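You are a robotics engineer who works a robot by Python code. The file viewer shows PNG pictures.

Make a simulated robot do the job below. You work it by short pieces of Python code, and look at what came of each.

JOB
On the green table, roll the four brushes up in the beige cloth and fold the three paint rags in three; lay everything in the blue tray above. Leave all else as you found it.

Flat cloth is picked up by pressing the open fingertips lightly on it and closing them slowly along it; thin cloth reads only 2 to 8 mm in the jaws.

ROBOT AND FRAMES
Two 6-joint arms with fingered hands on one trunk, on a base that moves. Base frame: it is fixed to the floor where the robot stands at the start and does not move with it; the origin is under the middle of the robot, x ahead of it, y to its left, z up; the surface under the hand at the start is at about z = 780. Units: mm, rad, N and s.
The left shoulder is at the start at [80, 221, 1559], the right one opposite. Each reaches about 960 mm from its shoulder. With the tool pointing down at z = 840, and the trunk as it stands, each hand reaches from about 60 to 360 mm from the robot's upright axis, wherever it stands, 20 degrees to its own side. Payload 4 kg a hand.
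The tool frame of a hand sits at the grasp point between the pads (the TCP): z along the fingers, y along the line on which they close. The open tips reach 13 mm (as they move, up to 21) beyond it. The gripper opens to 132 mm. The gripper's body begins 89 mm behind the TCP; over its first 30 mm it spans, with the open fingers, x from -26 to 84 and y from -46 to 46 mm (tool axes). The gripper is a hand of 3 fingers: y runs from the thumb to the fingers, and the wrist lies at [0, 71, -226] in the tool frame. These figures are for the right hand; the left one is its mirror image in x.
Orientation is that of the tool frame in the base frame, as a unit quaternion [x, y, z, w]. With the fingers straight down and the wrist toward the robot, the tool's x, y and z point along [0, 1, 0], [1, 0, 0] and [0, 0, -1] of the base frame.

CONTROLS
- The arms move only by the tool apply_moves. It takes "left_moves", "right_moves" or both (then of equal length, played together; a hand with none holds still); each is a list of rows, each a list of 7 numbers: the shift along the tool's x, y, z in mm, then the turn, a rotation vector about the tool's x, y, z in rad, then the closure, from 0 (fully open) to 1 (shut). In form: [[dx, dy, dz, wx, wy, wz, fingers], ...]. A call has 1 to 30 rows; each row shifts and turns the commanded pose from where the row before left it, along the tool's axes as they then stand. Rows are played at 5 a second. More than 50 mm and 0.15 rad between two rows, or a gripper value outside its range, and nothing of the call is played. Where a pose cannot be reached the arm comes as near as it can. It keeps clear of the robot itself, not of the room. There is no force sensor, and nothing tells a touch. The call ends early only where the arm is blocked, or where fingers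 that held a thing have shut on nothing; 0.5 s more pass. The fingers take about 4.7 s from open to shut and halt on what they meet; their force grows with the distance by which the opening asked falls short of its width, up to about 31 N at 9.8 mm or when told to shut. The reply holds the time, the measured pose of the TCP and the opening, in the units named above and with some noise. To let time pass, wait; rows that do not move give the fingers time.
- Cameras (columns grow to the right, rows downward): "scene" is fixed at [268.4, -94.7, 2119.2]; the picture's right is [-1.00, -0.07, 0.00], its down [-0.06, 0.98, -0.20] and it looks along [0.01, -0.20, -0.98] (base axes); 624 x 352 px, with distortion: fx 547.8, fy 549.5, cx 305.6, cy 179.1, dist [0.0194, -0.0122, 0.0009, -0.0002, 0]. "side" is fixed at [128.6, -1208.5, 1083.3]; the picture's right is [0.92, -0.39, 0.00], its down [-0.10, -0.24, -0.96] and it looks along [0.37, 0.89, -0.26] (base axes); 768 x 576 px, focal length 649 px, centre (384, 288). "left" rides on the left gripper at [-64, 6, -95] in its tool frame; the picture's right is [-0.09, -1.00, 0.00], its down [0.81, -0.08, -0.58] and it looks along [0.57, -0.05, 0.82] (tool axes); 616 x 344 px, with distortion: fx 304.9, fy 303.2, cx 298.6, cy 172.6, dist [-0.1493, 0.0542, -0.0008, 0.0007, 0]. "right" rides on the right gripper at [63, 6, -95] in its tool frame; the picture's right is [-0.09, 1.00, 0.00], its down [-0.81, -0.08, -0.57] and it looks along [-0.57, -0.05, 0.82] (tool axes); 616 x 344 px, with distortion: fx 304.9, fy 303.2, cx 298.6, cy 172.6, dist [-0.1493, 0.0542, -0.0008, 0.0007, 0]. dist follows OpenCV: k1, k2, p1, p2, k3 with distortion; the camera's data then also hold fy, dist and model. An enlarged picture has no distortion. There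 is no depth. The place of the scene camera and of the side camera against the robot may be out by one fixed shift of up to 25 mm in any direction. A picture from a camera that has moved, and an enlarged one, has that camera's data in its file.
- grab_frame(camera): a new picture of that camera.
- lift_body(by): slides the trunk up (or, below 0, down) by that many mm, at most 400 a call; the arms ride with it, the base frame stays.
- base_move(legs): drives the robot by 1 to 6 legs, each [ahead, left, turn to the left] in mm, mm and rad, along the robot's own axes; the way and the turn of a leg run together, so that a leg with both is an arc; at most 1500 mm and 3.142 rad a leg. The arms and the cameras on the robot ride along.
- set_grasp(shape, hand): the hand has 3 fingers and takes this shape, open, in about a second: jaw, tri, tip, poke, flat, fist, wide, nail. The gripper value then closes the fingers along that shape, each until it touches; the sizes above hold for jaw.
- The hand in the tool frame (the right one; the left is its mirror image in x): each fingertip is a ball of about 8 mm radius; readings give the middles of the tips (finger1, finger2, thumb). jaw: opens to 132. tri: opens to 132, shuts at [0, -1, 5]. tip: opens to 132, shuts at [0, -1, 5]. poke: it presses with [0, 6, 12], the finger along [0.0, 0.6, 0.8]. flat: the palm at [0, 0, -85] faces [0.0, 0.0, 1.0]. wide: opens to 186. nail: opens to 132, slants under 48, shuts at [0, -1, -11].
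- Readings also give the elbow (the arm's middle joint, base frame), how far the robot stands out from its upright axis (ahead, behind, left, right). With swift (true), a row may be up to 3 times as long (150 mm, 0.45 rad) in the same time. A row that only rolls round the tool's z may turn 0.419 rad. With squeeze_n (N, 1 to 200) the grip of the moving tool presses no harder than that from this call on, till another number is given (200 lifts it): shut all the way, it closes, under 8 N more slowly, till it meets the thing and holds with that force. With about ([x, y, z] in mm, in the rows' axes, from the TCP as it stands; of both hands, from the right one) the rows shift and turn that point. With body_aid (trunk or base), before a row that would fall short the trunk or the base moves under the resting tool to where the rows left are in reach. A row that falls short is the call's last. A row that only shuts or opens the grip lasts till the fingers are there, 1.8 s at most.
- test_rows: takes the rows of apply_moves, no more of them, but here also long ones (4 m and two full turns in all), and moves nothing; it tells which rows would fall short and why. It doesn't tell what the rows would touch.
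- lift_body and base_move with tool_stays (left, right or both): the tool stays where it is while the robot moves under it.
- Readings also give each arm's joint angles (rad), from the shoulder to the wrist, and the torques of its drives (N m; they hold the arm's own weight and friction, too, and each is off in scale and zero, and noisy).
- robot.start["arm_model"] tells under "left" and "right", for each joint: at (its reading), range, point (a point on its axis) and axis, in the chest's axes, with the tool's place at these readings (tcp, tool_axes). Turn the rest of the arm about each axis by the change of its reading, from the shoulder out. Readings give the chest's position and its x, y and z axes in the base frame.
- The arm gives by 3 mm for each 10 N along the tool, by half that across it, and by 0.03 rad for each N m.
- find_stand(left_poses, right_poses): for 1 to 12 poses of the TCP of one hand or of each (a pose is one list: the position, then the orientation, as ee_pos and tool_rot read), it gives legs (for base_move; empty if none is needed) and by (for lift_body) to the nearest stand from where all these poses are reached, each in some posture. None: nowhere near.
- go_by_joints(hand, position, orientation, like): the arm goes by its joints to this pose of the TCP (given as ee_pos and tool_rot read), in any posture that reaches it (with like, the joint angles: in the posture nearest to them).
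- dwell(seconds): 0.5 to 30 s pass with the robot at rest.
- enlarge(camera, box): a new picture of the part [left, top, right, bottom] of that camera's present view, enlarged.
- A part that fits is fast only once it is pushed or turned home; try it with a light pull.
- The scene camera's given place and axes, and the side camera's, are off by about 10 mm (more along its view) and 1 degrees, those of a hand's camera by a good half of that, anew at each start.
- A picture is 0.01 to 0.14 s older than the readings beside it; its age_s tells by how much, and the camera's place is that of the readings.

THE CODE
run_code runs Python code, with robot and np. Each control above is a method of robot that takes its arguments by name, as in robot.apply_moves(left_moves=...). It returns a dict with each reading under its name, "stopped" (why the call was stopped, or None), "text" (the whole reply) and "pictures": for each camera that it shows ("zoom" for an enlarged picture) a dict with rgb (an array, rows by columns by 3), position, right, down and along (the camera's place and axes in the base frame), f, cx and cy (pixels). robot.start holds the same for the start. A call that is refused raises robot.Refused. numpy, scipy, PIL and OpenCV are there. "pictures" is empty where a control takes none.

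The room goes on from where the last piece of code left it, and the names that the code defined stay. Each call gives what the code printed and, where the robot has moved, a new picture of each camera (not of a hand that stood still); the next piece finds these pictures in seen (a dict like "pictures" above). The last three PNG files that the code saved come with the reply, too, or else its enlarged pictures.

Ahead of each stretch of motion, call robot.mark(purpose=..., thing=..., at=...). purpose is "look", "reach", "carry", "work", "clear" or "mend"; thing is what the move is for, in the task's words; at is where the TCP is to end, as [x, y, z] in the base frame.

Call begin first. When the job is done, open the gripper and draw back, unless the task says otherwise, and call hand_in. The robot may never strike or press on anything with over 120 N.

Request:
begin()

```text
The code runs in /workdir/runs/start0.
time_s: 0.0
left_ee_pos: [415.1, -25.5, 883.8]
left_tool_rot: [0.707, 0.707, 0.0, 0.0]
left_width: 132.0
left_shape: jaw
left_fingertips: [[-11.9, 73.9, 5.4], [11.9, 74.3, 5.4], [-0.1, -75.3, 3.2]]
left_joint angles: [-0.546, 0.288, 0.0, 1.1, 0.372, -1.983, 0.59]
left_joint torques: [-0.61, 13.81, 1.22, 7.14, 0.28, -0.31, -0.09]
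left_elbow: [202.0, 147.0, 1210.0]
right_ee_pos: [398.3, -458.6, 882.8]
right_tool_rot: [0.707, 0.707, -0.001, -0.001]
right_width: 132.0
right_shape: jaw
right_fingertips: [[11.9, 73.5, 4.9], [-12.1, 73.8, 5.3], [-0.8, -75.1, 4.6]]
right_joint angles: [0.548, 0.23, 0.0, 1.18, -0.379, -2.002, -0.602]
right_joint torques: [-0.05, 12.73, -1.31, 5.57, -0.21, -0.33, -0.02]
right_elbow: [184.0, -285.0, 1202.0]
trunk travel left (down, up): [-811.0, 29.0]
robot x, y, heading: [4.2, -2.0, 0.005]
stands out: [550.0, 290.0, 320.0, 510.0]
chest position: [3.4, -1.8, 1558.8]
chest axes: [[1.0, 0.0, -0.0022], [0.0, 1.0, 0.0012], [0.0022, -0.0012, 1.0]]
at 0 s; pictures: scene, right, left, side
```

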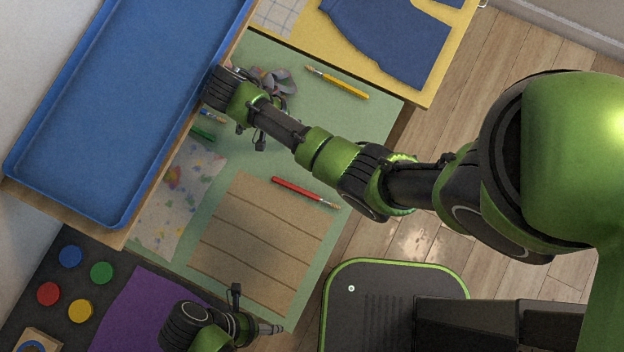

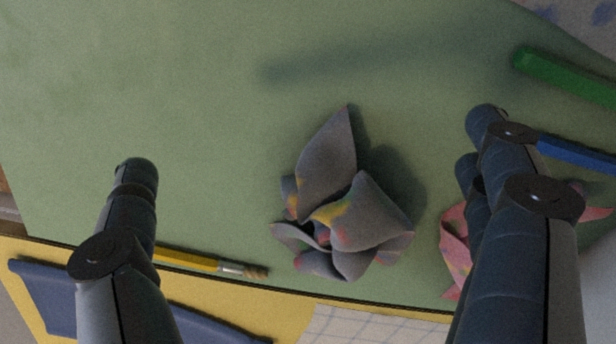

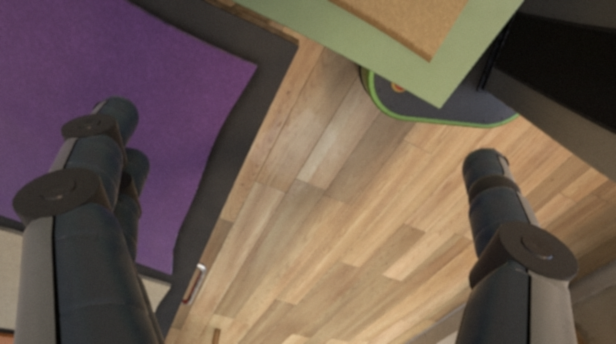

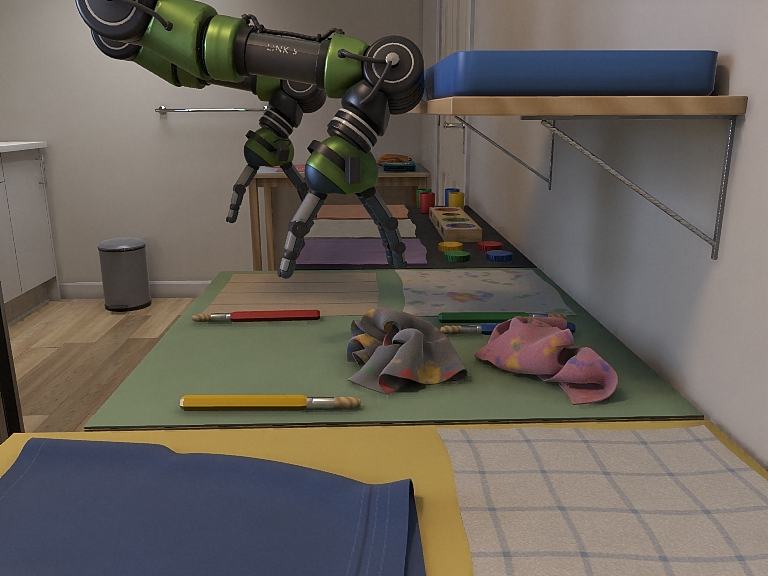

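```python
import json
from PIL import Image
s=robot.start
print(s.keys())
for k,v in s['pictures'].items():
    print(k,{a:(b if a!='rgb' else b.shape) for a,b in v.items()})
print(json.dumps(s['arm_model'],default=str))
r=robot.enlarge(camera='scene',box=[100,0,420,352])
print({a:(b if a!='rgb' else b.shape) for a,b in r['pictures']['zoom'].items()})
Image.fromarray(r['pictures']['zoom']['rgb']).save('z1.png')
r=robot.enlarge(camera='side',box=[60,230,720,450])
Image.fromarray(r['pictures']['zoom']['rgb']).save('z2.png')
```

```text
dict_keys(['stopped', 'text', 'time_s', 'left_ee_pos', 'left_tool_rot', 'left_width', 'left_shape', 'left_fingertips', 'left_joint angles', 'left_joint torques', 'left_elbow', 'right_ee_pos', 'right_tool_rot', 'right_width', 'right_shape', 'right_fingertips', 'right_joint angles', 'right_joint torques', 'right_elbow', 'trunk travel left (down, up)', 'robot x, y, heading', 'stands out', 'chest position', 'chest axes', 'pictures', 'arm_model'])
scene {'position': array([ 268.4,  -94.7, 2119.2]), 'right': array([-0.9978, -0.0661,  0.    ]), 'down': array([-0.0648,  0.9785, -0.196 ]), 'along': array([ 0.013 , -0.1956, -0.9806]), 'f': 547.8, 'cx': 305.6, 'cy': 179.1, 'fy': 549.5, 'dist': array([ 0.0194, -0.0122,  0.0009, -0.0002,  0.    ]), 'model': 'radial', 'age_s': 0.103, 'rgb': (352, 624, 3)}
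right {'position': array([ 404.2, -395.7,  977.1]), 'right': array([ 0.9956, -0.0936, -0.0019]), 'down': array([-0.0755, -0.8139,  0.5761]), 'along': array([-0.0554, -0.5733, -0.8174]), 'f': 304.9, 'cx': 298.6, 'cy': 172.6, 'fy': 303.2, 'dist': array([-0.1493,  0.0542, -0.0008,  0.0007,  0.    ]), 'model': 'radial', 'age_s': 0.103, 'rgb': (344, 616, 3)}
left {'position': array([420.3, -88.9, 978.8]), 'right': array([-9.957e-01, -9.240e-02, -4.000e-04]), 'down': array([-0.0759,  0.8148,  0.5748]), 'along': array([-0.0527,  0.5723, -0.8183]), 'f': 304.9, 'cx': 298.6, 'cy': 172.6, 'fy': 303.2, 'dist': array([-0.1493,  0.0542, -0.0008,  0.0007,  0.    ]), 'model': 'radial', 'age_s': 0.098, 'rgb': (344, 616, 3)}
side {'position': array([  128.6, -1208.5,  1083.3]), 'right': array([ 0.9219, -0.3874,  0.    ]), 'down': array([-0.1023, -0.2434, -0.9645]), 'along': array([ 0.3737,  0.8892, -0.264 ]), 'f': 648.9, 'cx': 384.0, 'cy': 288.0, 'age_s': 0.105, 'rgb': (576, 768, 3)}
{"left": {"at": [-0.54611, 0.2878, 0.0, 1.10008, 0.37228, -1.98182, 0.59062], "range": [[-1.8675, 1.8675], [-1.15192, 2.16421], [0.0, 0.0], [0.03491, 2.56563], [-2.86234, 2.86234], [-2.00713, 2.00713], [-3.00197, 3.00197]], "point": [[76.4, 222.8, 103.7], [76.6, 222.6, 0.0], [104.1, 205.9, -107.7], [199.4, 148.1, -348.4], [285.6, 95.7, -405.4], [481.1, -23.1, -447.1], [436.3, -23.2, -500.9]], "axis": [[-0.0022, 0.0012, 1.0], [-0.5193, -0.8546, -0.0001], [0.0, 0.0, 0.0], [-0.5193, -0.8546, -0.0001], [-0.8407, 0.5109, 0.1795], [-0.428, -0.83, 0.3577], [0.64, 0.0011, 0.7683]], "slides": [false, false, false, false, false, false, false], "tcp": [411.2, -23.5, -673.0], "tool_axes": [[0.0002, 1.0, -0.0016], [1.0, -0.0002, 0.0036], [0.0036, -0.0016, -1.0]]}, "right": {"at": [0.54838, 0.22986, 0.0, 1.17897, -0.37874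, -2.00259, -0.60161], "range": [[-1.8675, 1.8675], [-1.15192, 2.16421], [0.0, 0.0], [0.03491, 2.56563], [-2.86234, 2.86234], [-2.00713, 2.00713], [-3.00197, 3.00197]], "point": [[76.4, -218.9, 104.2], [76.6, -219.0, 0.6], [98.7, -232.5, -108.9], [181.8, -283.2, -355.6], [268.9, -336.4, -410.4], [464.9, -456.1, -447.4], [419.9, -456.2, -501.0]], "axis": [[0.0022, -0.0012, -1.0], [-0.5214, -0.8533, -0.0001], [0.0, 0.0, 0.0], [-0.5214, -0.8533, -0.0001], [0.8425, -0.5147, -0.1587], [-0.4343, -0.8235, 0.365], [-0.6419, -0.0013, -0.7668]], "slides": [false, false, false, false, false, false, false], "tcp": [394.4, -456.6, -673.1], "tool_axes": [[0.0005, 1.0, -0.0021], [1.0, -0.0005, 0.0011], [0.0011, -0.0021, -1.0]]}}
{'position': array([ 268.4,  -94.7, 2119.2]), 'right': array([-0.9978, -0.0661,  0.    ]), 'down': array([-0.0648,  0.9785, -0.196 ]), 'along': array([ 0.013 , -0.1956, -0.9806]), 'f': 547.8, 'cx': 318.7, 'cy': 178.2, 'age_s': 0.103, 'rgb': (350, 624, 3)}
at 0 s; pictures: z1.png, z2.png
```

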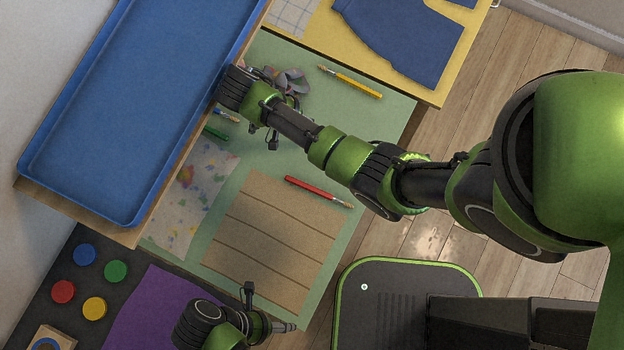

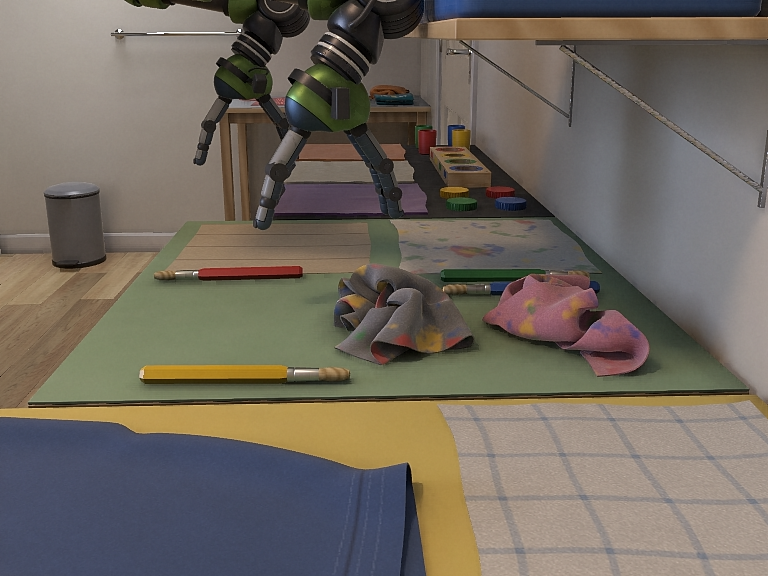

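```python
import cv2
from scipy.spatial.transform import Rotation as Rot
def ray(p,u,v):
    if 'dist' in p and p.get('dist') is not None:
        K=np.array([[p['f'],0,p['cx']],[0,p.get('fy',p['f']),p['cy']],[0,0,1]])
        x,y=cv2.undistortPoints(np.array([[[u,v]]],float),K,np.array(p['dist'],float))[0,0]
    else:
        x=(u-p['cx'])/p['f']; y=(v-p['cy'])/p.get('fy',p['f'])
    d=np.array(p['right'])*x+np.array(p['down'])*y+np.array(p['along'])
    return np.array(p['position'],float),d/np.linalg.norm(d)
def hit(p,u,v,z=780):
    o,d=ray(p,u,v); return o+d*(z-o[2])/d[2]
def proj(p,X):
    X=np.atleast_2d(np.array(X,float))-np.array(p['position'])
    c=np.stack([X@np.array(p['right']),X@np.array(p['down']),X@np.array(p['along'])],1)
    K=np.array([[p['f'],0,p['cx']],[0,p.get('fy',p['f']),p['cy']],[0,0,1]])
    d=np.array(p['dist'],float) if p.get('dist') is not None else np.zeros(5)
    return cv2.projectPoints(c,np.zeros(3),np.zeros(3),K,d)[0][:,0]
def tri(*obs):
    A=np.zeros((3,3));b=np.zeros(3);rs=[]
    for p,u,v in obs:
        o,d=ray(p,u,v);M=np.eye(3)-np.outer(d,d);A+=M;b+=M@o;rs.append((o,M))
    X=np.linalg.solve(A,b)
    return X,[np.linalg.norm(M@(X-o)) for o,M in rs]
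def zoom(cam,box,name=None,up=1):
    p=robot.enlarge(camera=cam,box=box)['pictures']['zoom']
    if name:
        im=Image.fromarray(p['rgb'])
        if up!=1: im=im.resize((im.width*up,im.height*up),Image.LANCZOS)
        im.save(name)
    return p
np.set_printoptions(precision=1,suppress=True)
zA=zoom('scene',[110,160,390,340],'z1.png',2)
zB=zoom('scene',[160,10,440,170],'z2.png',2)
zC=zoom('side',[320,270,640,430],'z3.png')
for z in (zA,zB,zC): print(z['f'],z['cx'],z['cy'],z['rgb'].shape)
```

```text
1071.5 420.2 37.1 (350, 624, 3)
1204.3 324.2 370.2 (350, 624, 3)
1557.3 153.6 139.2 (576, 768, 3)
at 0 s; pictures: z1.png, z2.png, z3.png
```

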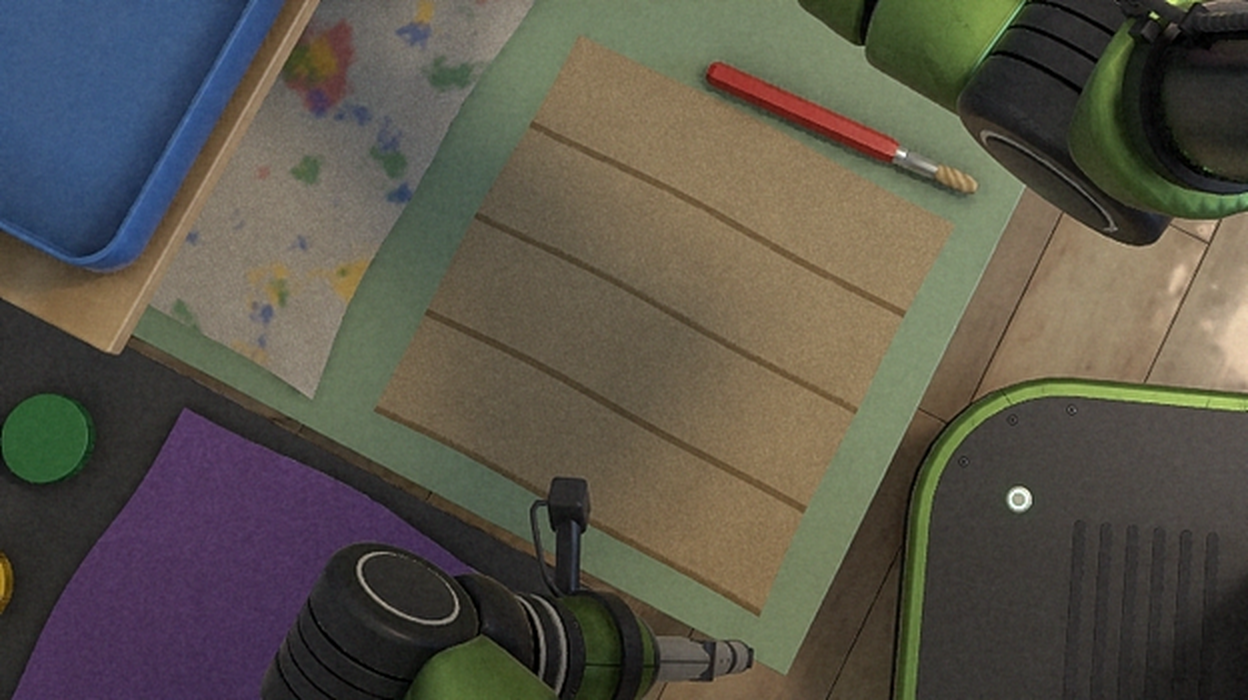

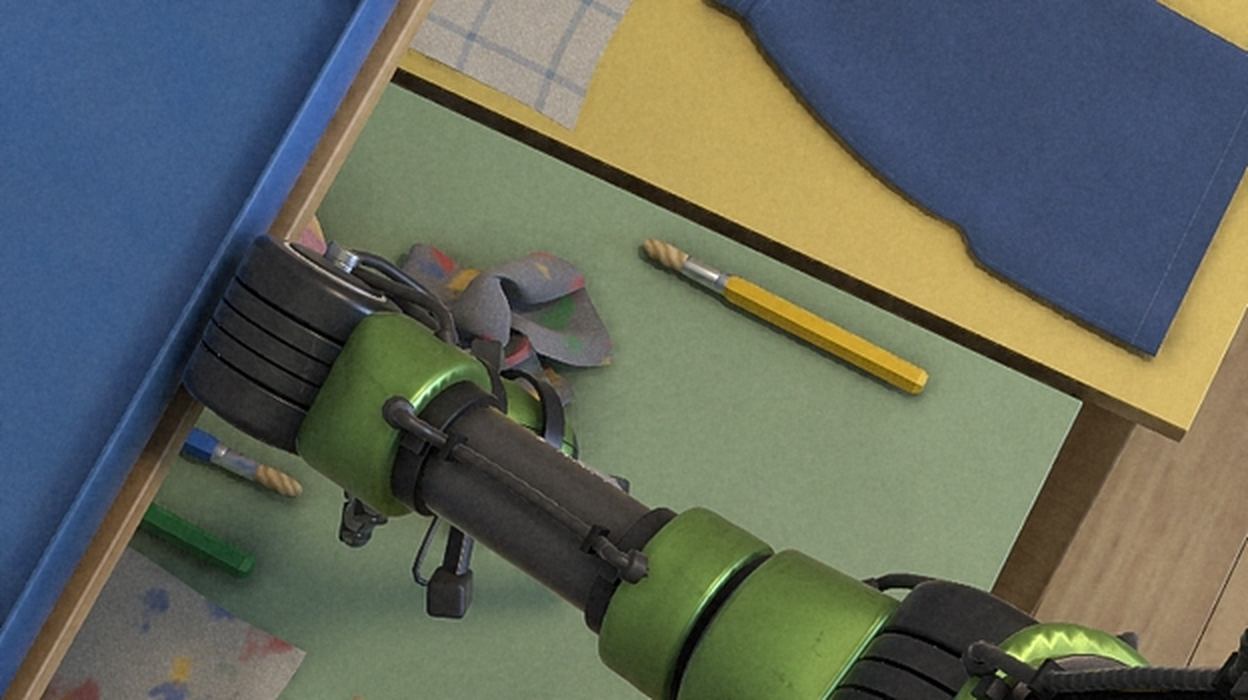

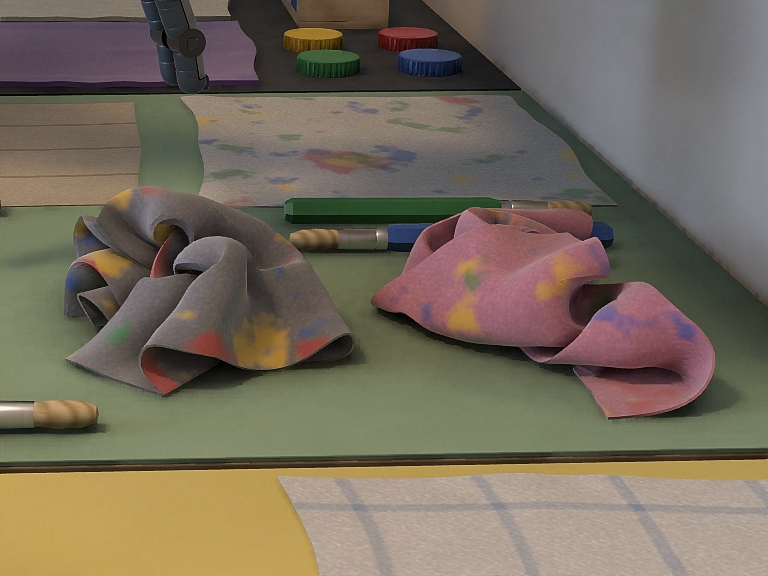

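```python
sc=s['pictures']['scene']; sd=s['pictures']['side']; rc=s['pictures']['right']; lc=s['pictures']['left']
A=lambda u,v,z=780: hit(zA,u/2-.25,v/2-.25,z)
B=lambda u,v,z=780: hit(zB,u/2-.25,v/2-.25,z)
print('table corners',A(790,675),B(1081,402),B(392,82),A(135,335))
print('side corners',hit(sd,84,428),hit(sd,704,417),hit(sd,220,272),hit(sd,537,268))
print('beige',A(580,35),A(955,224),A(760,614),A(376,410))
print('beige side',hit(sd,233,274),hit(sd,376,273))
print('red',A(708,70,788),A(975,186,788), hit(sd,320,315,788),hit(sd,192,318,788))
print('yellow',B(925,384,788),B(645,247,788), hit(sd,180,402,788),hit(sd,361,402,788))
print('white',A(314,399),B(306,652), hit(sd,395,270),hit(sd,531,269),hit(sd,576,315),hit(sd,404,315))
print(tri((zA,790/2,675/2),(sd,220,272)),tri((zB,1081/2,402/2),(sd,84,428)))
print(tri((zA,790/2,675/2),(lc,440,106)),tri((zA,760/2,614/2),(lc,430,62)))
print('left hit',hit(lc,440,106),hit(lc,430,62))
print('yellow tip',tri((zB,645/2,247/2),(rc,268,273)),hit(rc,268,273,788))
print('green end',tri((zB,250/2,568/2),(rc,515,58)),hit(rc,515,58,788),hit(zC,285,211,788))
```

```text
table corners [292.4   8.9 780. ] [  47.9 -579.7  780. ] [ 466.5 -753.8  780. ] [ 713.5 -168.   780. ]
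side corners [  80.7 -555.9  780. ] [ 666.3 -776.1  780. ] [309.4  45.4 780. ] [ 897.9 -165.8  780. ]
beige [ 454.4 -376.6  780. ] [ 208.3 -271.1  780. ] [313.1 -25.6 780. ] [ 558.8 -132.   780. ]
beige side [329.9  19.5 780. ] [586.2 -79.6 780. ]
red [ 370.3 -357.7  788. ] [ 197.5 -294.8  788. ] [ 399.  -317.9  788. ] [ 220.7 -258.7  788. ]
yellow [ 140.  -581.8  788. ] [ 307.9 -655.5  788. ] [ 173.5 -548.9  788. ] [ 348.7 -622.5  788. ]
white [ 597.8 -136.2  780. ] [ 485.  -400.6  780. ] [630.  -71.5 780. ] [ 881.9 -168.3  780. ] [ 769.1 -446.1  780. ] [ 525.4 -343.7  780. ]
(array([297.9,   7.6, 789.3]), [np.float64(6.037195626007746), np.float64(6.037195626007915)]) (array([  66. , -574.4,  791.3]), [np.float64(16.27180521312703), np.float64(16.271805213126992)])
(array([289.7,   6.4, 732.5]), [np.float64(7.133696279906795), np.float64(7.133696279906763)]) (array([311.9, -30.2, 735.9]), [np.float64(7.518835372404052), np.float64(7.518835372404034)])
left hit [312.5 -17.3 780. ] [329.8 -46.8 780. ]
yellow tip (array([ 325.5, -672.5,  764. ]), [np.float64(18.35131364684341), np.float64(18.351313646843202)]) [ 348.7 -650.3  788. ]
green end (array([ 513.7, -439.2,  821.4]), [np.float64(2.393254966905914), np.float64(2.393254966905926)]) [ 537.4 -451.5  788. ] [ 556.3 -399.3  788. ]
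at 0 s; pictures: none, as the robot has not moved
```

```python
zD=zoom('side',[200,170,440,320],'z1.png')
zE=zoom('side',[400,20,768,296],'z2.png')
zF=zoom('scene',[0,120,280,277],'z3.png',2)
def tipsW(r,h):
    R=Rot.from_quat(r[h+'_tool_rot']); return R.apply(np.array(r[h+'_fingertips']))+np.array(r[h+'_ee_pos'])
for h in ('left','right'):
    print(h,tipsW(s,h),proj(zD,tipsW(s,h)),proj(zA,tipsW(s,h))*2,proj(zB,tipsW(s,h))*2,proj(s['pictures'][h],tipsW(s,h)))
```

```text
left [[489.  -37.4 878.4]
 [489.4 -13.6 878.4]
 [339.8 -25.6 880.6]] [[383.8 215.8]
 [372.6 209.7]
 [126.7 225.7]] [[443.3 579.6]
 [438.3 622.9]
 [705.2 619.3]] [[ 202.1 1308.4]
 [ 196.4 1357.2]
 [ 496.5 1353.1]] [[105.  117.2]
 [118.4 168.7]
 [477.3 175.5]]
right [[ 471.8 -446.7  877.7]
 [ 472.1 -470.7  877.3]
 [ 323.2 -459.4  878.4]] [[640.1 371.9]
 [665.1 385.9]
 [298.6 413.5]] [[ 541.7 -115.8]
 [ 545.  -153.8]
 [ 789.6 -120.7]] [[312.6 526.9]
 [316.4 484.1]
 [591.3 521.3]] [[492.8 116.7]
 [478.3 168.7]
 [121.2 175.1]]
at 0 s; pictures: z1.png, z2.png, z3.png
```

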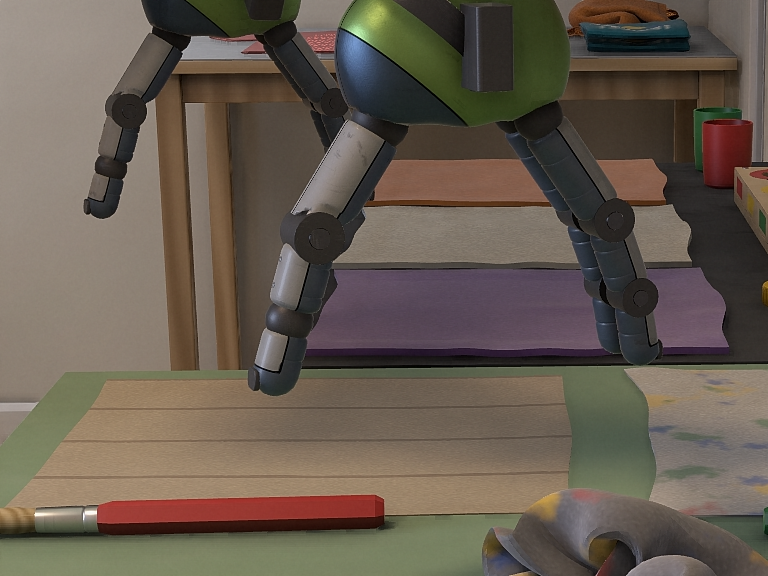

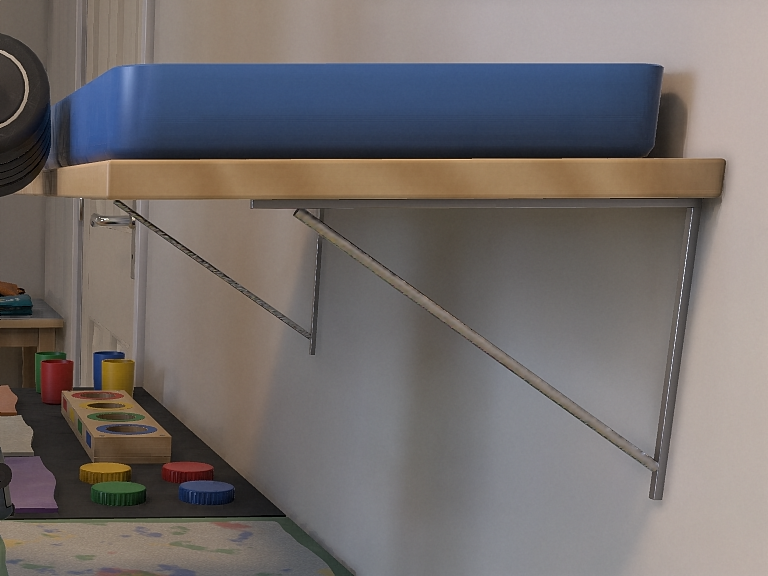

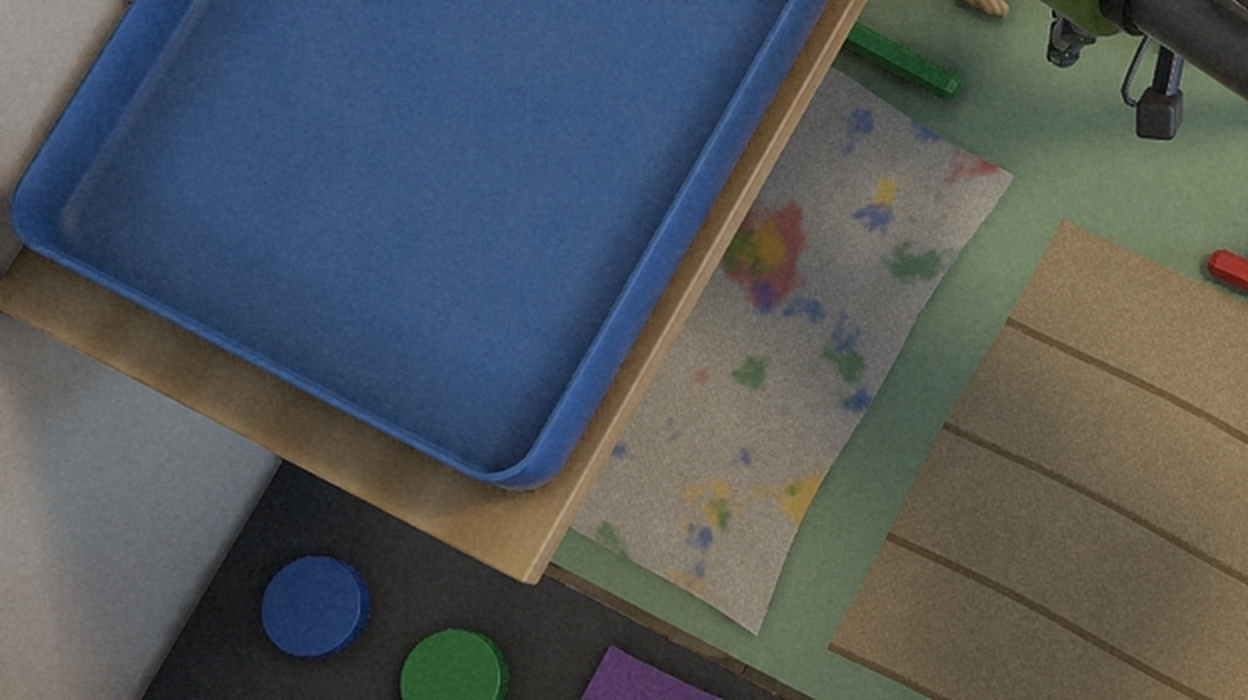

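```python
def up(p,name,k=2,pts=None,crop=None):
    im=cv2.resize(p['rgb'],None,fx=k,fy=k,interpolation=cv2.INTER_CUBIC)
    if pts is not None:
        for u,v in pts: cv2.circle(im,(int(round((u+.5)*k-.5)),int(round((v+.5)*k-.5))),3,(255,0,255),-1)
    if crop: im=im[crop[1]*k:crop[3]*k,crop[0]*k:crop[2]*k]
    Image.fromarray(im).save(name)
up(rc,'z1.png',2,proj(rc,tipsW(s,'right')))
up(lc,'z2.png',2,proj(lc,tipsW(s,'left')))
up(sd,'z3.png',2,crop=[60,230,720,450])
```

```text
at 0 s; pictures: z1.png, z2.png, z3.png
```

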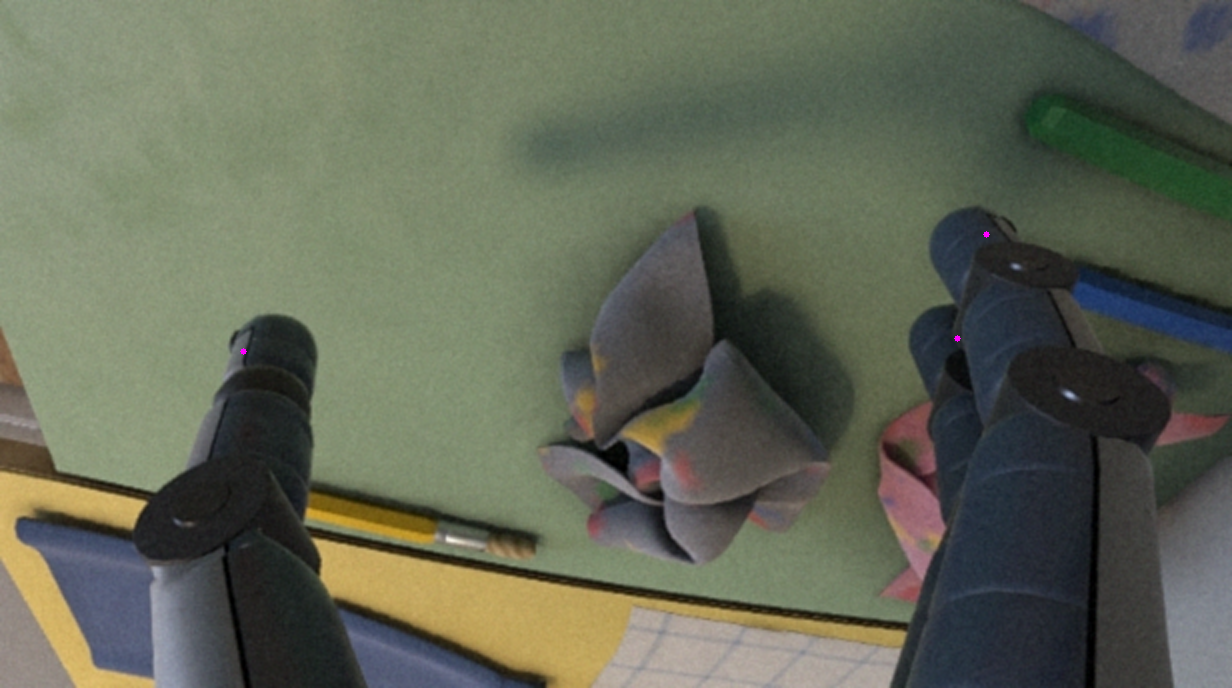

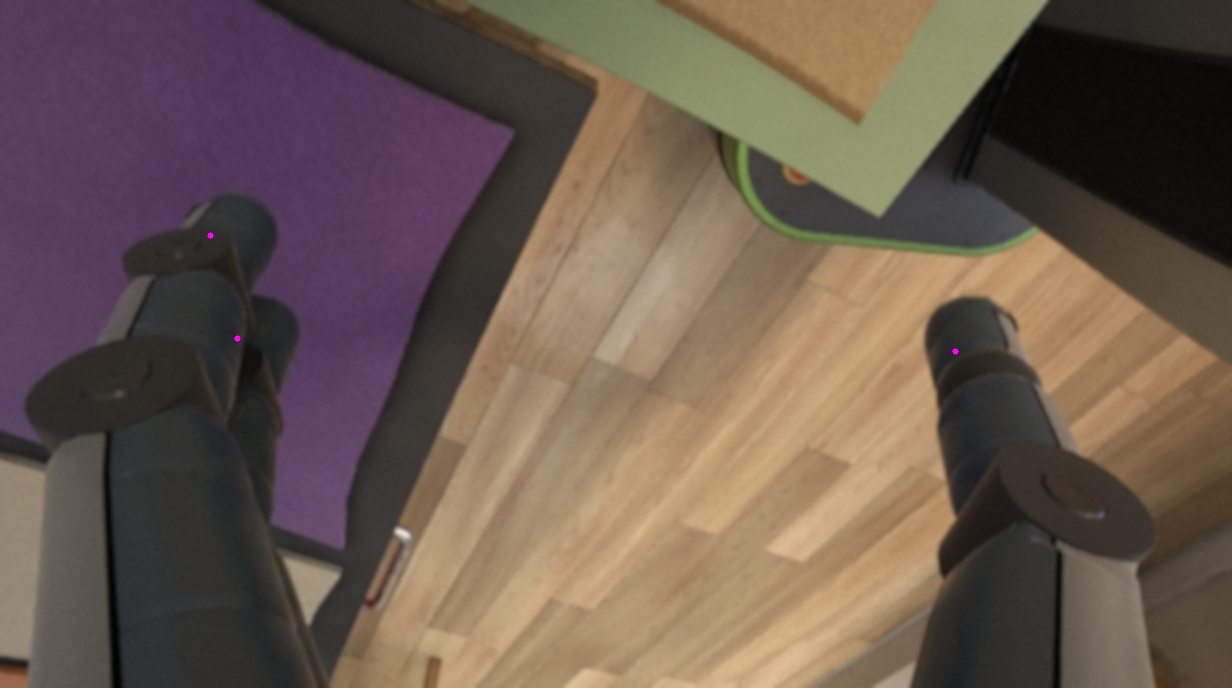

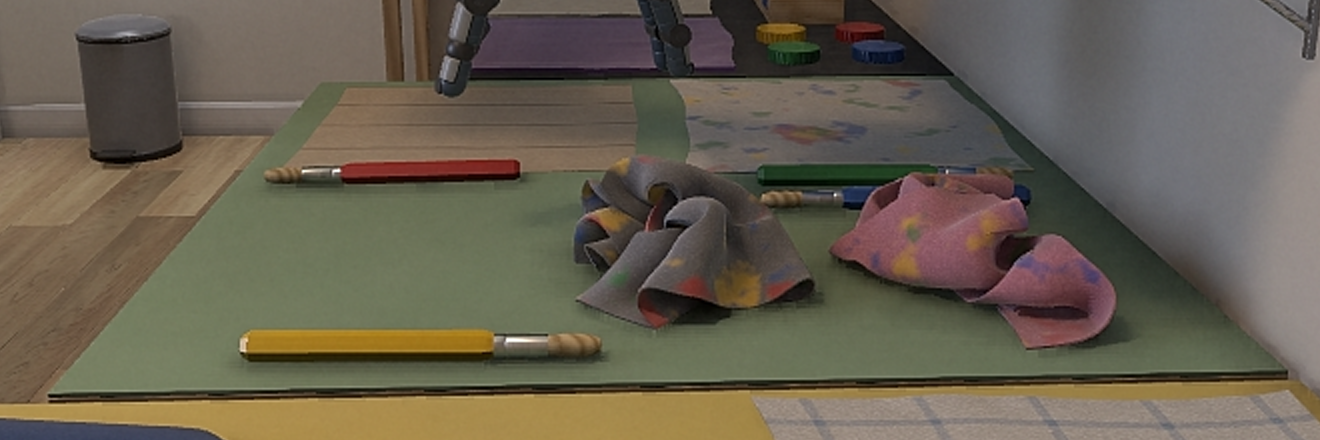

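```python
from scipy.optimize import least_squares
def poseof(r,h): return np.array(r[h+'_ee_pos'],float),Rot.from_quat(r[h+'_tool_rot'])
def tag(p,cam,r=None):
    p=dict(p); p['cam']=cam
    if cam in('left','right'): p['toolR']=Rot.from_quat(r[cam+'_tool_rot'])
    return p
CAL={c:np.zeros(6) for c in('scene','side','left','right')}
def corr(p,cal=None):
    c=(cal or CAL)[p['cam']]; q=dict(p)
    t,w=c[:3],c[3:]
    if 'toolR' in p: t=p['toolR'].apply(t); w=p['toolR'].apply(w)
    R=Rot.from_rotvec(w)
    q['position']=np.array(p['position'])+t
    for k in('right','down','along'): q[k]=R.apply(np.array(p[k],float))
    return q
SC=tag(sc,'scene');SD=tag(sd,'side');RC=tag(rc,'right',s);LC=tag(lc,'left',s)
ZA=tag(zA,'scene');ZB=tag(zB,'scene');ZF=tag(zF,'scene');ZC=tag(zC,'side');ZD=tag(zD,'side');ZE=tag(zE,'side')
h2=lambda u,v:(u/2-.25,v/2-.25)
sd2=lambda u,v:(60+u/2-.25,230+v/2-.25)
tl=tipsW(s,'left');tr=tipsW(s,'right')
FIX=[(ZD,(101,202),tl[2],3),(ZD,(277,373),tr[2],3),(ZD,(640,346),tr[1],3),(ZD,(615,333),tr[0],4),(ZA,h2(739,658),tl[2],1.5),
 (RC,h2(275,350),tr[2],3),(RC,h2(972,245),tr[0],3),(RC,h2(945,342),tr[1],3),
 (LC,h2(968,336),tl[2],3),(LC,h2(233,232),tl[0],3),(LC,h2(262,333),tl[1],3)]
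# name: (dz above the table or None, obs)
PTS={'tFL':(0,[(ZA,h2(790,675)),(ZD,(64,373)),(LC,h2(880,217))]),
'tFR':(0,[(ZB,h2(1081,402)),(SD,sd2(49,395)),(RC,h2(57,470))]),
'bFL':(1,[(ZA,h2(760,614)),(ZD,(106,380)),(LC,h2(860,124))]),
'bBL':(1,[(ZA,h2(376,410)),(ZD,(562,376))]),
'bBR':(1,[(ZA,h2(580,35)),(ZD,(569,514))]),
'wFL':(1,[(ZA,h2(314,399)),(ZD,(623,369))]),
'redE':(8,[(ZA,h2(708,70)),(ZD,(384,511))]),
'redT':(8,[(ZA,h2(976,186)),(SD,sd2(265,176))]),
'yelE':(8,[(ZB,h2(926,384)),(SD,sd2(240,345))]),
'yelT':(8,[(ZB,h2(644,247)),(SD,sd2(602,345)),(RC,h2(537,547))]),
'yelF':(8,[(ZB,h2(727,286)),(SD,sd2(493,345)),(RC,h2(436,532))]),
'grnE':(8,[(ZB,h2(251,568)),(ZC,(285,211)),(RC,h2(1030,116))]),
'bluT':(8,[(ZB,h2(301,491)),(ZC,(290,239))]),
'chk':(None,[(ZB,h2(572,129)),(ZC,(278,477)),(RC,h2(634,606))]),
'pur':(None,[(ZA,h2(185,408)),(ZC,(259,82))]),
'shelfFL':(None,[(ZF,h2(529,583)),(SD,(412,103))]),
}
del PTS['shelfFL']
def bundle(FIX,PTS,verbose=True,ztprior=(780,6)):
    names=list(PTS)
    X0=[hit(corr(PTS[n][1][0][0]),*PTS[n][1][0][1],780) for n in names]
    cams=['scene','side','left','right']
    def un(x): return {c:x[6*i:6*i+6] for i,c in enumerate(cams)},x[24:27],x[27],x[28:].reshape(-1,3)
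    def res(x):
        cal,sh,zt,X=un(x);r=[]
        for c in cams:
            if c in('scene','side'): r+=list((cal[c][:3]-sh)/8)+list(cal[c][3:]/0.012)
            else: r+=list(cal[c][:3]/4)+list(cal[c][3:]/0.008)
        r+=list(sh/15)+[(zt-ztprior[0])/ztprior[1]]
        for p,uv,P,sg in FIX: r+=list((proj(corr(p,cal),P)[0]-uv)/sg)
        for n,P in zip(names,X):
            dz,obs=PTS[n]
            if dz is not None: r.append((P[2]-zt-dz)/0.7)
            for p,uv in obs: r+=list((proj(corr(p,cal),P)[0]-uv)/(1.5 if p['f']>1400 else 1.0))
        return np.array(r)
    x0=np.r_[np.concatenate([CAL[c] for c in cams]),np.zeros(3),780,np.ravel(X0)]
    o=least_squares(res,x0,loss='soft_l1',f_scale=2,x_scale='jac')
    cal,sh,zt,X=un(o.x)
    cov=np.linalg.inv(o.jac.T@o.jac)
    if verbose:
        print('cost',o.cost,'zt',zt,'+-',cov[27,27]**.5)
        for c in cams: print(c,cal[c][:3],np.degrees(cal[c][3:]))
        for p,uv,P,sg in FIX: print(p['cam'],proj(corr(p,cal),P)[0]-uv,end='; ')
        print()
        for n,P in zip(names,X): print(n,P,[proj(corr(p,cal),P)[0]-uv for p,uv in PTS[n][1]])
    return cal,zt,dict(zip(names,X))
cal,ZT,PX=bundle(FIX,PTS)
CAL.update(cal)
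```

```text
cost 17.162291478114078 zt 778.7084383360744 +- 0.8331393990675187
scene [ 10.9 -11.7 -39.7] [-0.3 -0.5  1.2]
side [ -2.4  -8.  -14.3] [ 0.1  0.2 -0.7]
left [ 0.6  3.5 -2.3] [0.1 0.2 0.4]
right [ 5.7 -1.8 -7.1] [-0.1 -0.   0.4]
side [ 0.7 -1.8]; side [-2.4 -0.1]; side [-0.4 -0.6]; side [-0.3 -0.4]; scene [-1.4 -0.4]; right [0.7 2.3]; right [-0.8 -1.8]; right [ 0.2 -2.1]; left [0.1 1.9]; left [ 0.6 -1.5]; left [-1.3 -0.8]; 
tFL [313.5 -11.8 778.6] [array([-0.8, -0.4]), array([-0.6, -0. ]), array([0.1, 0.2])]
tFR [  86.8 -587.6  778.7] [array([-0.1,  0.2]), array([-0.3, -0.1]), array([0.3, 0.1])]
bFL [332.4 -44.4 779.8] [array([0.7, 0.1]), array([0.5, 0.1]), array([-0.2, -0. ])]
bBL [ 574.6 -143.1  779.7] [array([-0.1, -0.1]), array([-0.2,  0. ])]
bBR [ 477.4 -383.2  779.4] [array([ 0.3, -0.1]), array([ 0.1, -0.6])]
wFL [ 612.3 -145.9  780.1] [array([0.1, 0.3]), array([0.3, 1. ])]
redE [ 394.8 -366.2  786.6] [array([0.5, 0.1]), array([ 0.4, -0.3])]
redT [ 225.2 -308.   786.8] [array([0.3, 0.1]), array([0.4, 0.2])]
yelE [ 175.5 -587.9  787. ] [array([-0. ,  0.3]), array([0.1, 0.6])]
yelT [ 342.3 -657.5  786.2] [array([-0.8, -0.1]), array([-0.3, -0.4]), array([-0.5,  0.6])]
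yelF [ 292.1 -638.   786.8] [array([ 0. , -0.4]), array([0.4, 0.1]), array([-0.5, -0.6])]
grnE [ 542.2 -449.5  786.5] [array([ 0.7, -0. ]), array([-0.4,  0.2]), array([0.7, 0.2])]
bluT [ 520.5 -496.1  786.8] [array([-0.2, -0. ]), array([-0.2,  0.4])]
chk [ 389.9 -729.3  780.6] [array([-0.2, -0.1]), array([ 0.1, -0. ]), array([-0.3, -0.1])]
pur [ 688.1 -134.1  782.7] [array([0.2, 0.1]), array([ 0.4, -0.1])]
at 0 s; pictures: none, as the robot has not moved
```

```python
ZT=779.0
O=(PX['tFL']+PX['tFR'])/2; O[2]=ZT
d=PX['tFL']-PX['tFR']; TH=np.arctan2(d[1],d[0])-np.pi/2
RT=Rot.from_euler('z',TH)
W=lambda p: RT.apply(np.array(p,float))+O     # table -> base
T=lambda p: RT.inv().apply(np.array(p,float)-O)
print(O,TH*1000)
def H(p,u,v,h=0): return T(hit(corr(p),u,v,ZT+h))
def TRI(*obs):
    X,e=tri(*[(corr(p),u,v) for p,u,v in obs]); return T(X),np.array(e)
def PJ(p,P): return proj(corr(p),W(P))
for n,P in PX.items(): print(n,T(P))
print('robot',T([4.2,-2,ZT]),'tcps',T(s['left_ee_pos']),T(s['right_ee_pos']))
print('back corners',H(SD,*sd2(1287,372)),H(SD,*sd2(953,76)))
print('beige FR',H(ZA,*h2(955,224),1))
print('white',H(ZF,*h2(1013,176),1),H(SD,*sd2(947,80),1),H(SD,*sd2(1033,170),1))
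print('green tip',H(ZC,592,210,8),'green ferr',H(ZC,500,210,8),'blue end',H(ZC,613,235,8),'blue ferr',H(ZC,388,238,8))
print('grey',H(ZC,66,359,2),H(ZC,163,395,2),H(ZC,354,348,10),H(ZC,65,316,2))
print('pink',H(ZC,372,302,5),H(ZC,608,418,1),H(ZC,715,360,15))
# shelf: left-front top corner in the scene picture, for several heights
for h in (260,270,280,290,300): print(h,H(ZF,*h2(529,583),h),H(ZF,*h2(860,0),h),H(ZF,*h2(0,312),h), PJ(ZE,H(ZF,*h2(529,583),h)),PJ(ZE,H(ZF,*h2(0,312),h)))
def onv(p,u,v,vv):
    o,d=ray(corr(p),u,v);o=T(o);d=RT.inv().apply(d);return o+d*(vv-o[1])/d[1]
for vv in(-310,-330,-350): print(vv,onv(ZE,108,160,vv),onv(ZE,108,199,vv),onv(ZE,725,159,vv),onv(ZE,135,65,vv+30),onv(ZE,662,65,vv+30))
print('side cam',T(corr(SD)['position']),'scene cam',T(corr(SC)['position']))
def ortho(p,name,h=0,box=(-60,660,-380,380),k=1.5,grid=True,marks=None):
    u0,u1,v0,v1=box
    us=np.arange(u1,u0,-1/k);vs=np.arange(v1,v0,-1/k)
    U,V=np.meshgrid(us,vs,indexing='ij')
    P=W(np.stack([U.ravel(),V.ravel(),np.full(U.size,h)],1))
    q=corr(p);X=P-q['position'];c=np.stack([X@q['right'],X@q['down'],X@q['along']],1)
    x=c[:,0]/c[:,2];y=c[:,1]/c[:,2];bad=c[:,2]<10
    if q.get('dist') is not None:
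        k1,k2,p1,p2,k3=q['dist'];r2=x*x+y*y;f=1+k1*r2+k2*r2*r2
        bad|=r2>2.5
        x,y=x*f+2*p1*x*y+p2*(r2+2*x*x),y*f+p1*(r2+2*y*y)+2*p2*x*y
    mx=(x*q['f']+q['cx']);my=(y*q.get('fy',q['f'])+q['cy']);mx[bad]=-9
    im=cv2.remap(p['rgb'],mx.reshape(U.shape).astype('f'),my.reshape(U.shape).astype('f'),cv2.INTER_CUBIC)
    im=np.clip(255*(im/255.)**0.8,0,255).astype('uint8')
    if grid:
        for u in range(int(np.ceil(u0/50))*50,int(u1)+1,50):
            for v in range(int(np.ceil(v0/50))*50,int(v1)+1,50):
                cv2.drawMarker(im,(int((v1-v)*k),int((u1-u)*k)),(255,255,255),cv2.MARKER_CROSS,7,1)
            cv2.putText(im,str(u),(2,int((u1-u)*k)+4),0,0.45,(255,255,0),1)
        for v in range(int(np.ceil(v0/50))*50,int(v1)+1,50): cv2.putText(im,str(v),(int((v1-v)*k)-14,im.shape[0]-4),0,0.45,(255,255,0),1)
    if marks is not None:
        for m in marks: cv2.circle(im,(int((v1-m[1])*k),int((u1-m[0])*k)),4,(255,0,255),1)
    if name: Image.fromarray(im).save(name)
    return im
ortho(SC,'z1.png',k=1.3);ortho(SD,'z2.png',k=1.3);
```

```text
[ 200.1 -299.7  779. ] -375.1104287768006
tFL [  0.  309.4  -0.4]
tFR [  -0.  -309.4   -0.3]
bFL [ 29.5 286.    0.8]
bBL [291.1 283.    0.7]
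bBR [288.6  23.9   0.4]
wFL [327.1 294.1   1.1]
redE [205.5   9.5   7.6]
redT [26.4  1.5  7.8]
yelE [  82.6 -277.2    8. ]
yelT [ 263.3 -280.9    7.2]
yelF [ 209.5 -281.     7.8]
grnE [373.2 -14.    7.5]
bluT [370.1 -65.4   7.8]
chk [ 333.9 -330.2    1.6]
pur [393.3 332.9   3.7]
robot [-291.4  205.2    0. ] tcps [ 99.6 333.9 104.8] [242.6 -75.2 103.8]
back corners [ 598.9 -311.3    0. ] [597.  308.4   0. ]
beige FR [28.3 27.2  1. ]
white [324.6  15.2   1. ] [586.2 288.8   1. ] [577.9  12.2   1. ]
green tip [552.9 -21.3   8. ] green ferr [499.2 -18.8   8. ] blue end [550.7 -66.5   8. ] blue ferr [424.7 -65.9   8. ]
grey [ 248.9 -212.2    2. ] [ 292.1 -253.4    2. ] [ 380.5 -223.9   10. ] [ 247.4 -159.     2. ]
pink [ 400.8 -154.5    5. ] [ 479.5 -282.3    1. ] [ 534.4 -255.8   15. ]
260 [360.9 301.1 260. ] [359.3  13.1 260. ] [626.1 302.4 260. ] [[ 28.6 224.3]] [[337.6 222.9]]
270 [357.4 300.2 270. ] [355.8  15.  270. ] [620.1 301.5 270. ] [[ 24.7 212.2]] [[331.8 210.9]]
280 [354.  299.3 280. ] [352.4  16.8 280. ] [614.1 300.6 280. ] [[ 20.8 200. ]] [[325.9 198.8]]
290 [350.5 298.4 290. ] [349.   18.7 290. ] [608.1 299.7 290. ] [[ 16.9 187.7]] [[320.  186.6]]
300 [347.1 297.6 300. ] [345.6  20.6 300. ] [602.1 298.8 300. ] [[ 12.9 175.4]] [[314.1 174.4]]
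-310 [ 344.5 -310.   300.7] [ 344.8 -310.   285.4] [ 599.6 -310.   300.3] [ 359.  -280.   339.5] [ 584.1 -280.   339.3]
-330 [ 341.8 -330.   300.3] [ 342.1 -330.   285.6] [ 587.9 -330.   300. ] [ 355.9 -300.   337.8] [ 573.5 -300.   337.7]
-350 [ 339.  -350.   299.9] [ 339.4 -350.   285.7] [ 576.2 -350.   299.6] [ 352.9 -320.   336.2] [ 563. -320.  336.]
side cam [ 267.1 -880.1  290. ] scene cam [   2.8  208.9 1300.5]
at 0 s; pictures: z1.png, z2.png
```

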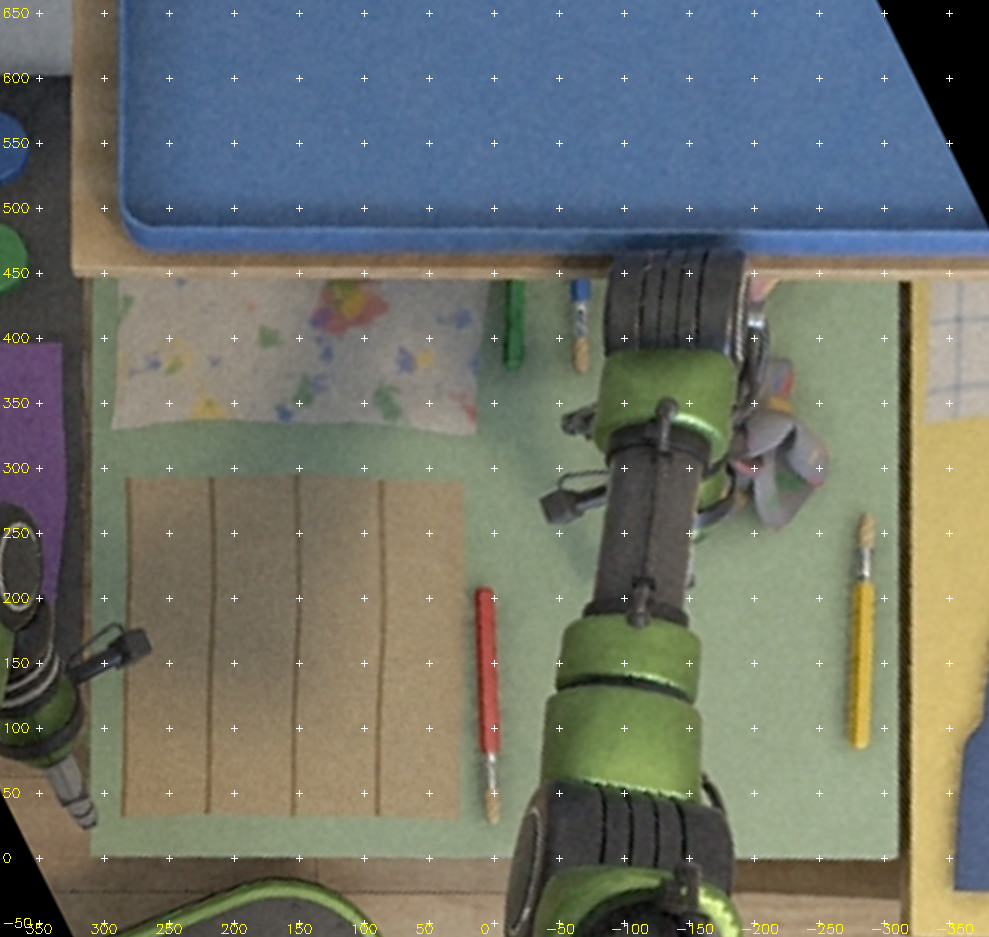

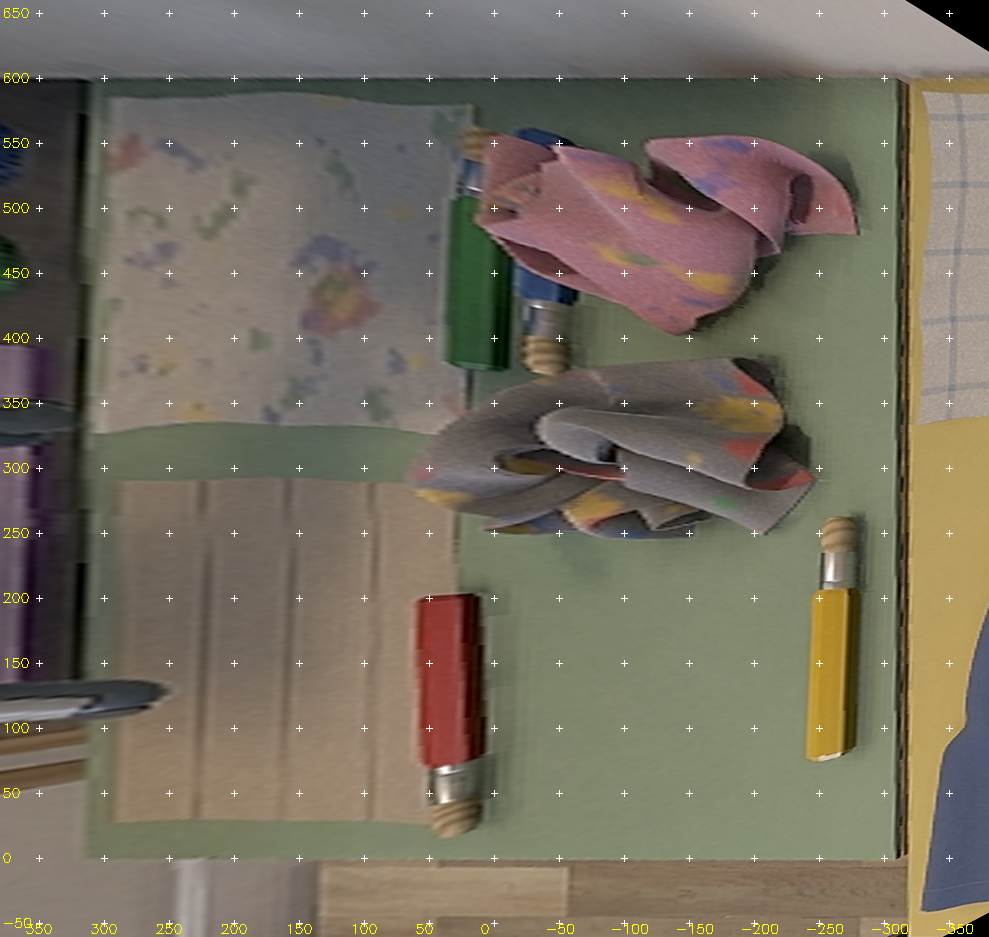

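```python
AM=s['arm_model']
def rotm(a,t):
    K=np.array([[0,-a[2],a[1]],[a[2],0,-a[0]],[-a[1],a[0],0]]);return np.eye(3)+np.sin(t)*K+(1-np.cos(t))*K@K
JI=[0,1,3,4,5,6]
class Arm:
    def __init__(s_,h):
        m=AM[h];s_.h=h
        s_.q0=np.array(m['at'])[JI];s_.rng=np.array(m['range'])[JI]
        s_.pt=np.array(m['point'])[JI];ax=np.array(m['axis'])[JI];s_.ax=ax/np.linalg.norm(ax,axis=1)[:,None]
        s_.tcp=np.array(m['tcp']);s_.R0=Rot.from_matrix(np.array(m['tool_axes']).T).as_matrix()
    def fk(s_,q):
        R=np.eye(3);t=np.zeros(3);P=[];Ax=[]
        for i in range(6):
            P.append(R@s_.pt[i]+t);Ax.append(R@s_.ax[i])
            Ri=rotm(s_.ax[i],q[i]-s_.q0[i]);t=t+R@(s_.pt[i]-Ri@s_.pt[i]);R=R@Ri
        return R@s_.tcp+t,R@s_.R0,np.array(P),np.array(Ax)
    def ik(s_,p,Rm,q,it=60,clip=True):
        q=np.array(q,float)
        for _ in range(it):
            pp,RR,P,Ax=s_.fk(q)
            e=np.r_[(p-pp)/300,Rot.from_matrix(Rm@RR.T).as_rotvec()]
            if np.linalg.norm(e)<2e-4: break
            J=np.vstack([np.cross(Ax,pp-P).T/300,Ax.T])
            dq=J.T@np.linalg.solve(J@J.T+1e-4*np.eye(6),e)
            m=np.abs(dq).max()
            q=q+dq*min(1,0.35/m)
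            if clip: q=np.clip(q,s_.rng[:,0],s_.rng[:,1])
        return q,np.linalg.norm(e)
ARM={h:Arm(h) for h in('left','right')}
ST=s   # latest state
def chestT(r=None):
    r=r or ST
    return T(r['chest position']),RT.inv().as_matrix()@Rot.from_matrix(np.array(r['chest axes']).T).as_matrix()
def qof(h,r=None): return np.array((r or ST)[h+'_joint angles'])[JI]
def cur(h,r=None):
    r=r or ST; return T(r[h+'_ee_pos']),RT.inv()*Rot.from_quat(r[h+'_tool_rot'])
for h in ARM:
    cp,cR=chestT();p,R,P,Ax=ARM[h].fk(qof(h))
    print(h,cR@p+cp,cur(h)[0],(Rot.from_matrix(cR@R).inv()*cur(h)[1]).as_rotvec()*1000,'\n',P@cR.T+cp,'\n',np.round(Ax@cR.T*100))
print(chestT())
zG=zoom('side',[180,10,460,220],'z1.png')
cp,cR=chestT();p,R,P,Ax=ARM['right'].fk(qof('right'));print(PJ(tag(zG,'side'),P@cR.T+cp),zG['f'])
```

```text
left [ 97.2 334.2 106. ] [ 99.6 333.9 104.8] [ 0.7  0.1 -1. ] 
 [[-302.5  440.4  883.6]
 [-302.5  440.3  779.9]
 [-161.7  416.1  431.2]
 [ -62.5  399.   373.9]
 [ 162.9  360.1  331.7]
 [ 121.   343.6  278. ]] 
 [[  0.   0. 100.]
 [-17. -99.   0.]
 [-17. -99.   0.]
 [-97.  17.  18.]
 [ -9. -93.  36.]
 [ 60.  23.  77.]]
right [240.9 -75.  105.6] [242.6 -75.2 103.8] [3.1 1.7 0.4] 
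 [[-140.7   29.4  883.6]
 [-140.7   29.4  780. ]
 [ -20.1    8.4  423.5]
 [  80.4   -9.2  368.5]
 [ 306.5  -48.6  331.2]
 [ 264.7  -65.3  277.7]] 
 [[  -0.   -0. -100.]
 [ -17.  -99.    0.]
 [ -17.  -99.    0.]
 [  97.  -17.  -16.]
 [ -10.  -93.   37.]
 [ -60.  -24.  -77.]]
(array([-292.2,  205.1,  779.8]), array([[ 0.9, -0.4,  0. ],
       [ 0.4,  0.9, -0. ],
       [-0. ,  0. ,  1. ]]))
[[ -552.6 -1272.1]
 [ -510.3  -953.8]
 [ -138.9   -26.4]
 [   83.6    97.8]
 [  582.6   178.2]
 [  490.    303.5]] 1779.8
at 0 s; pictures: z1.png
```

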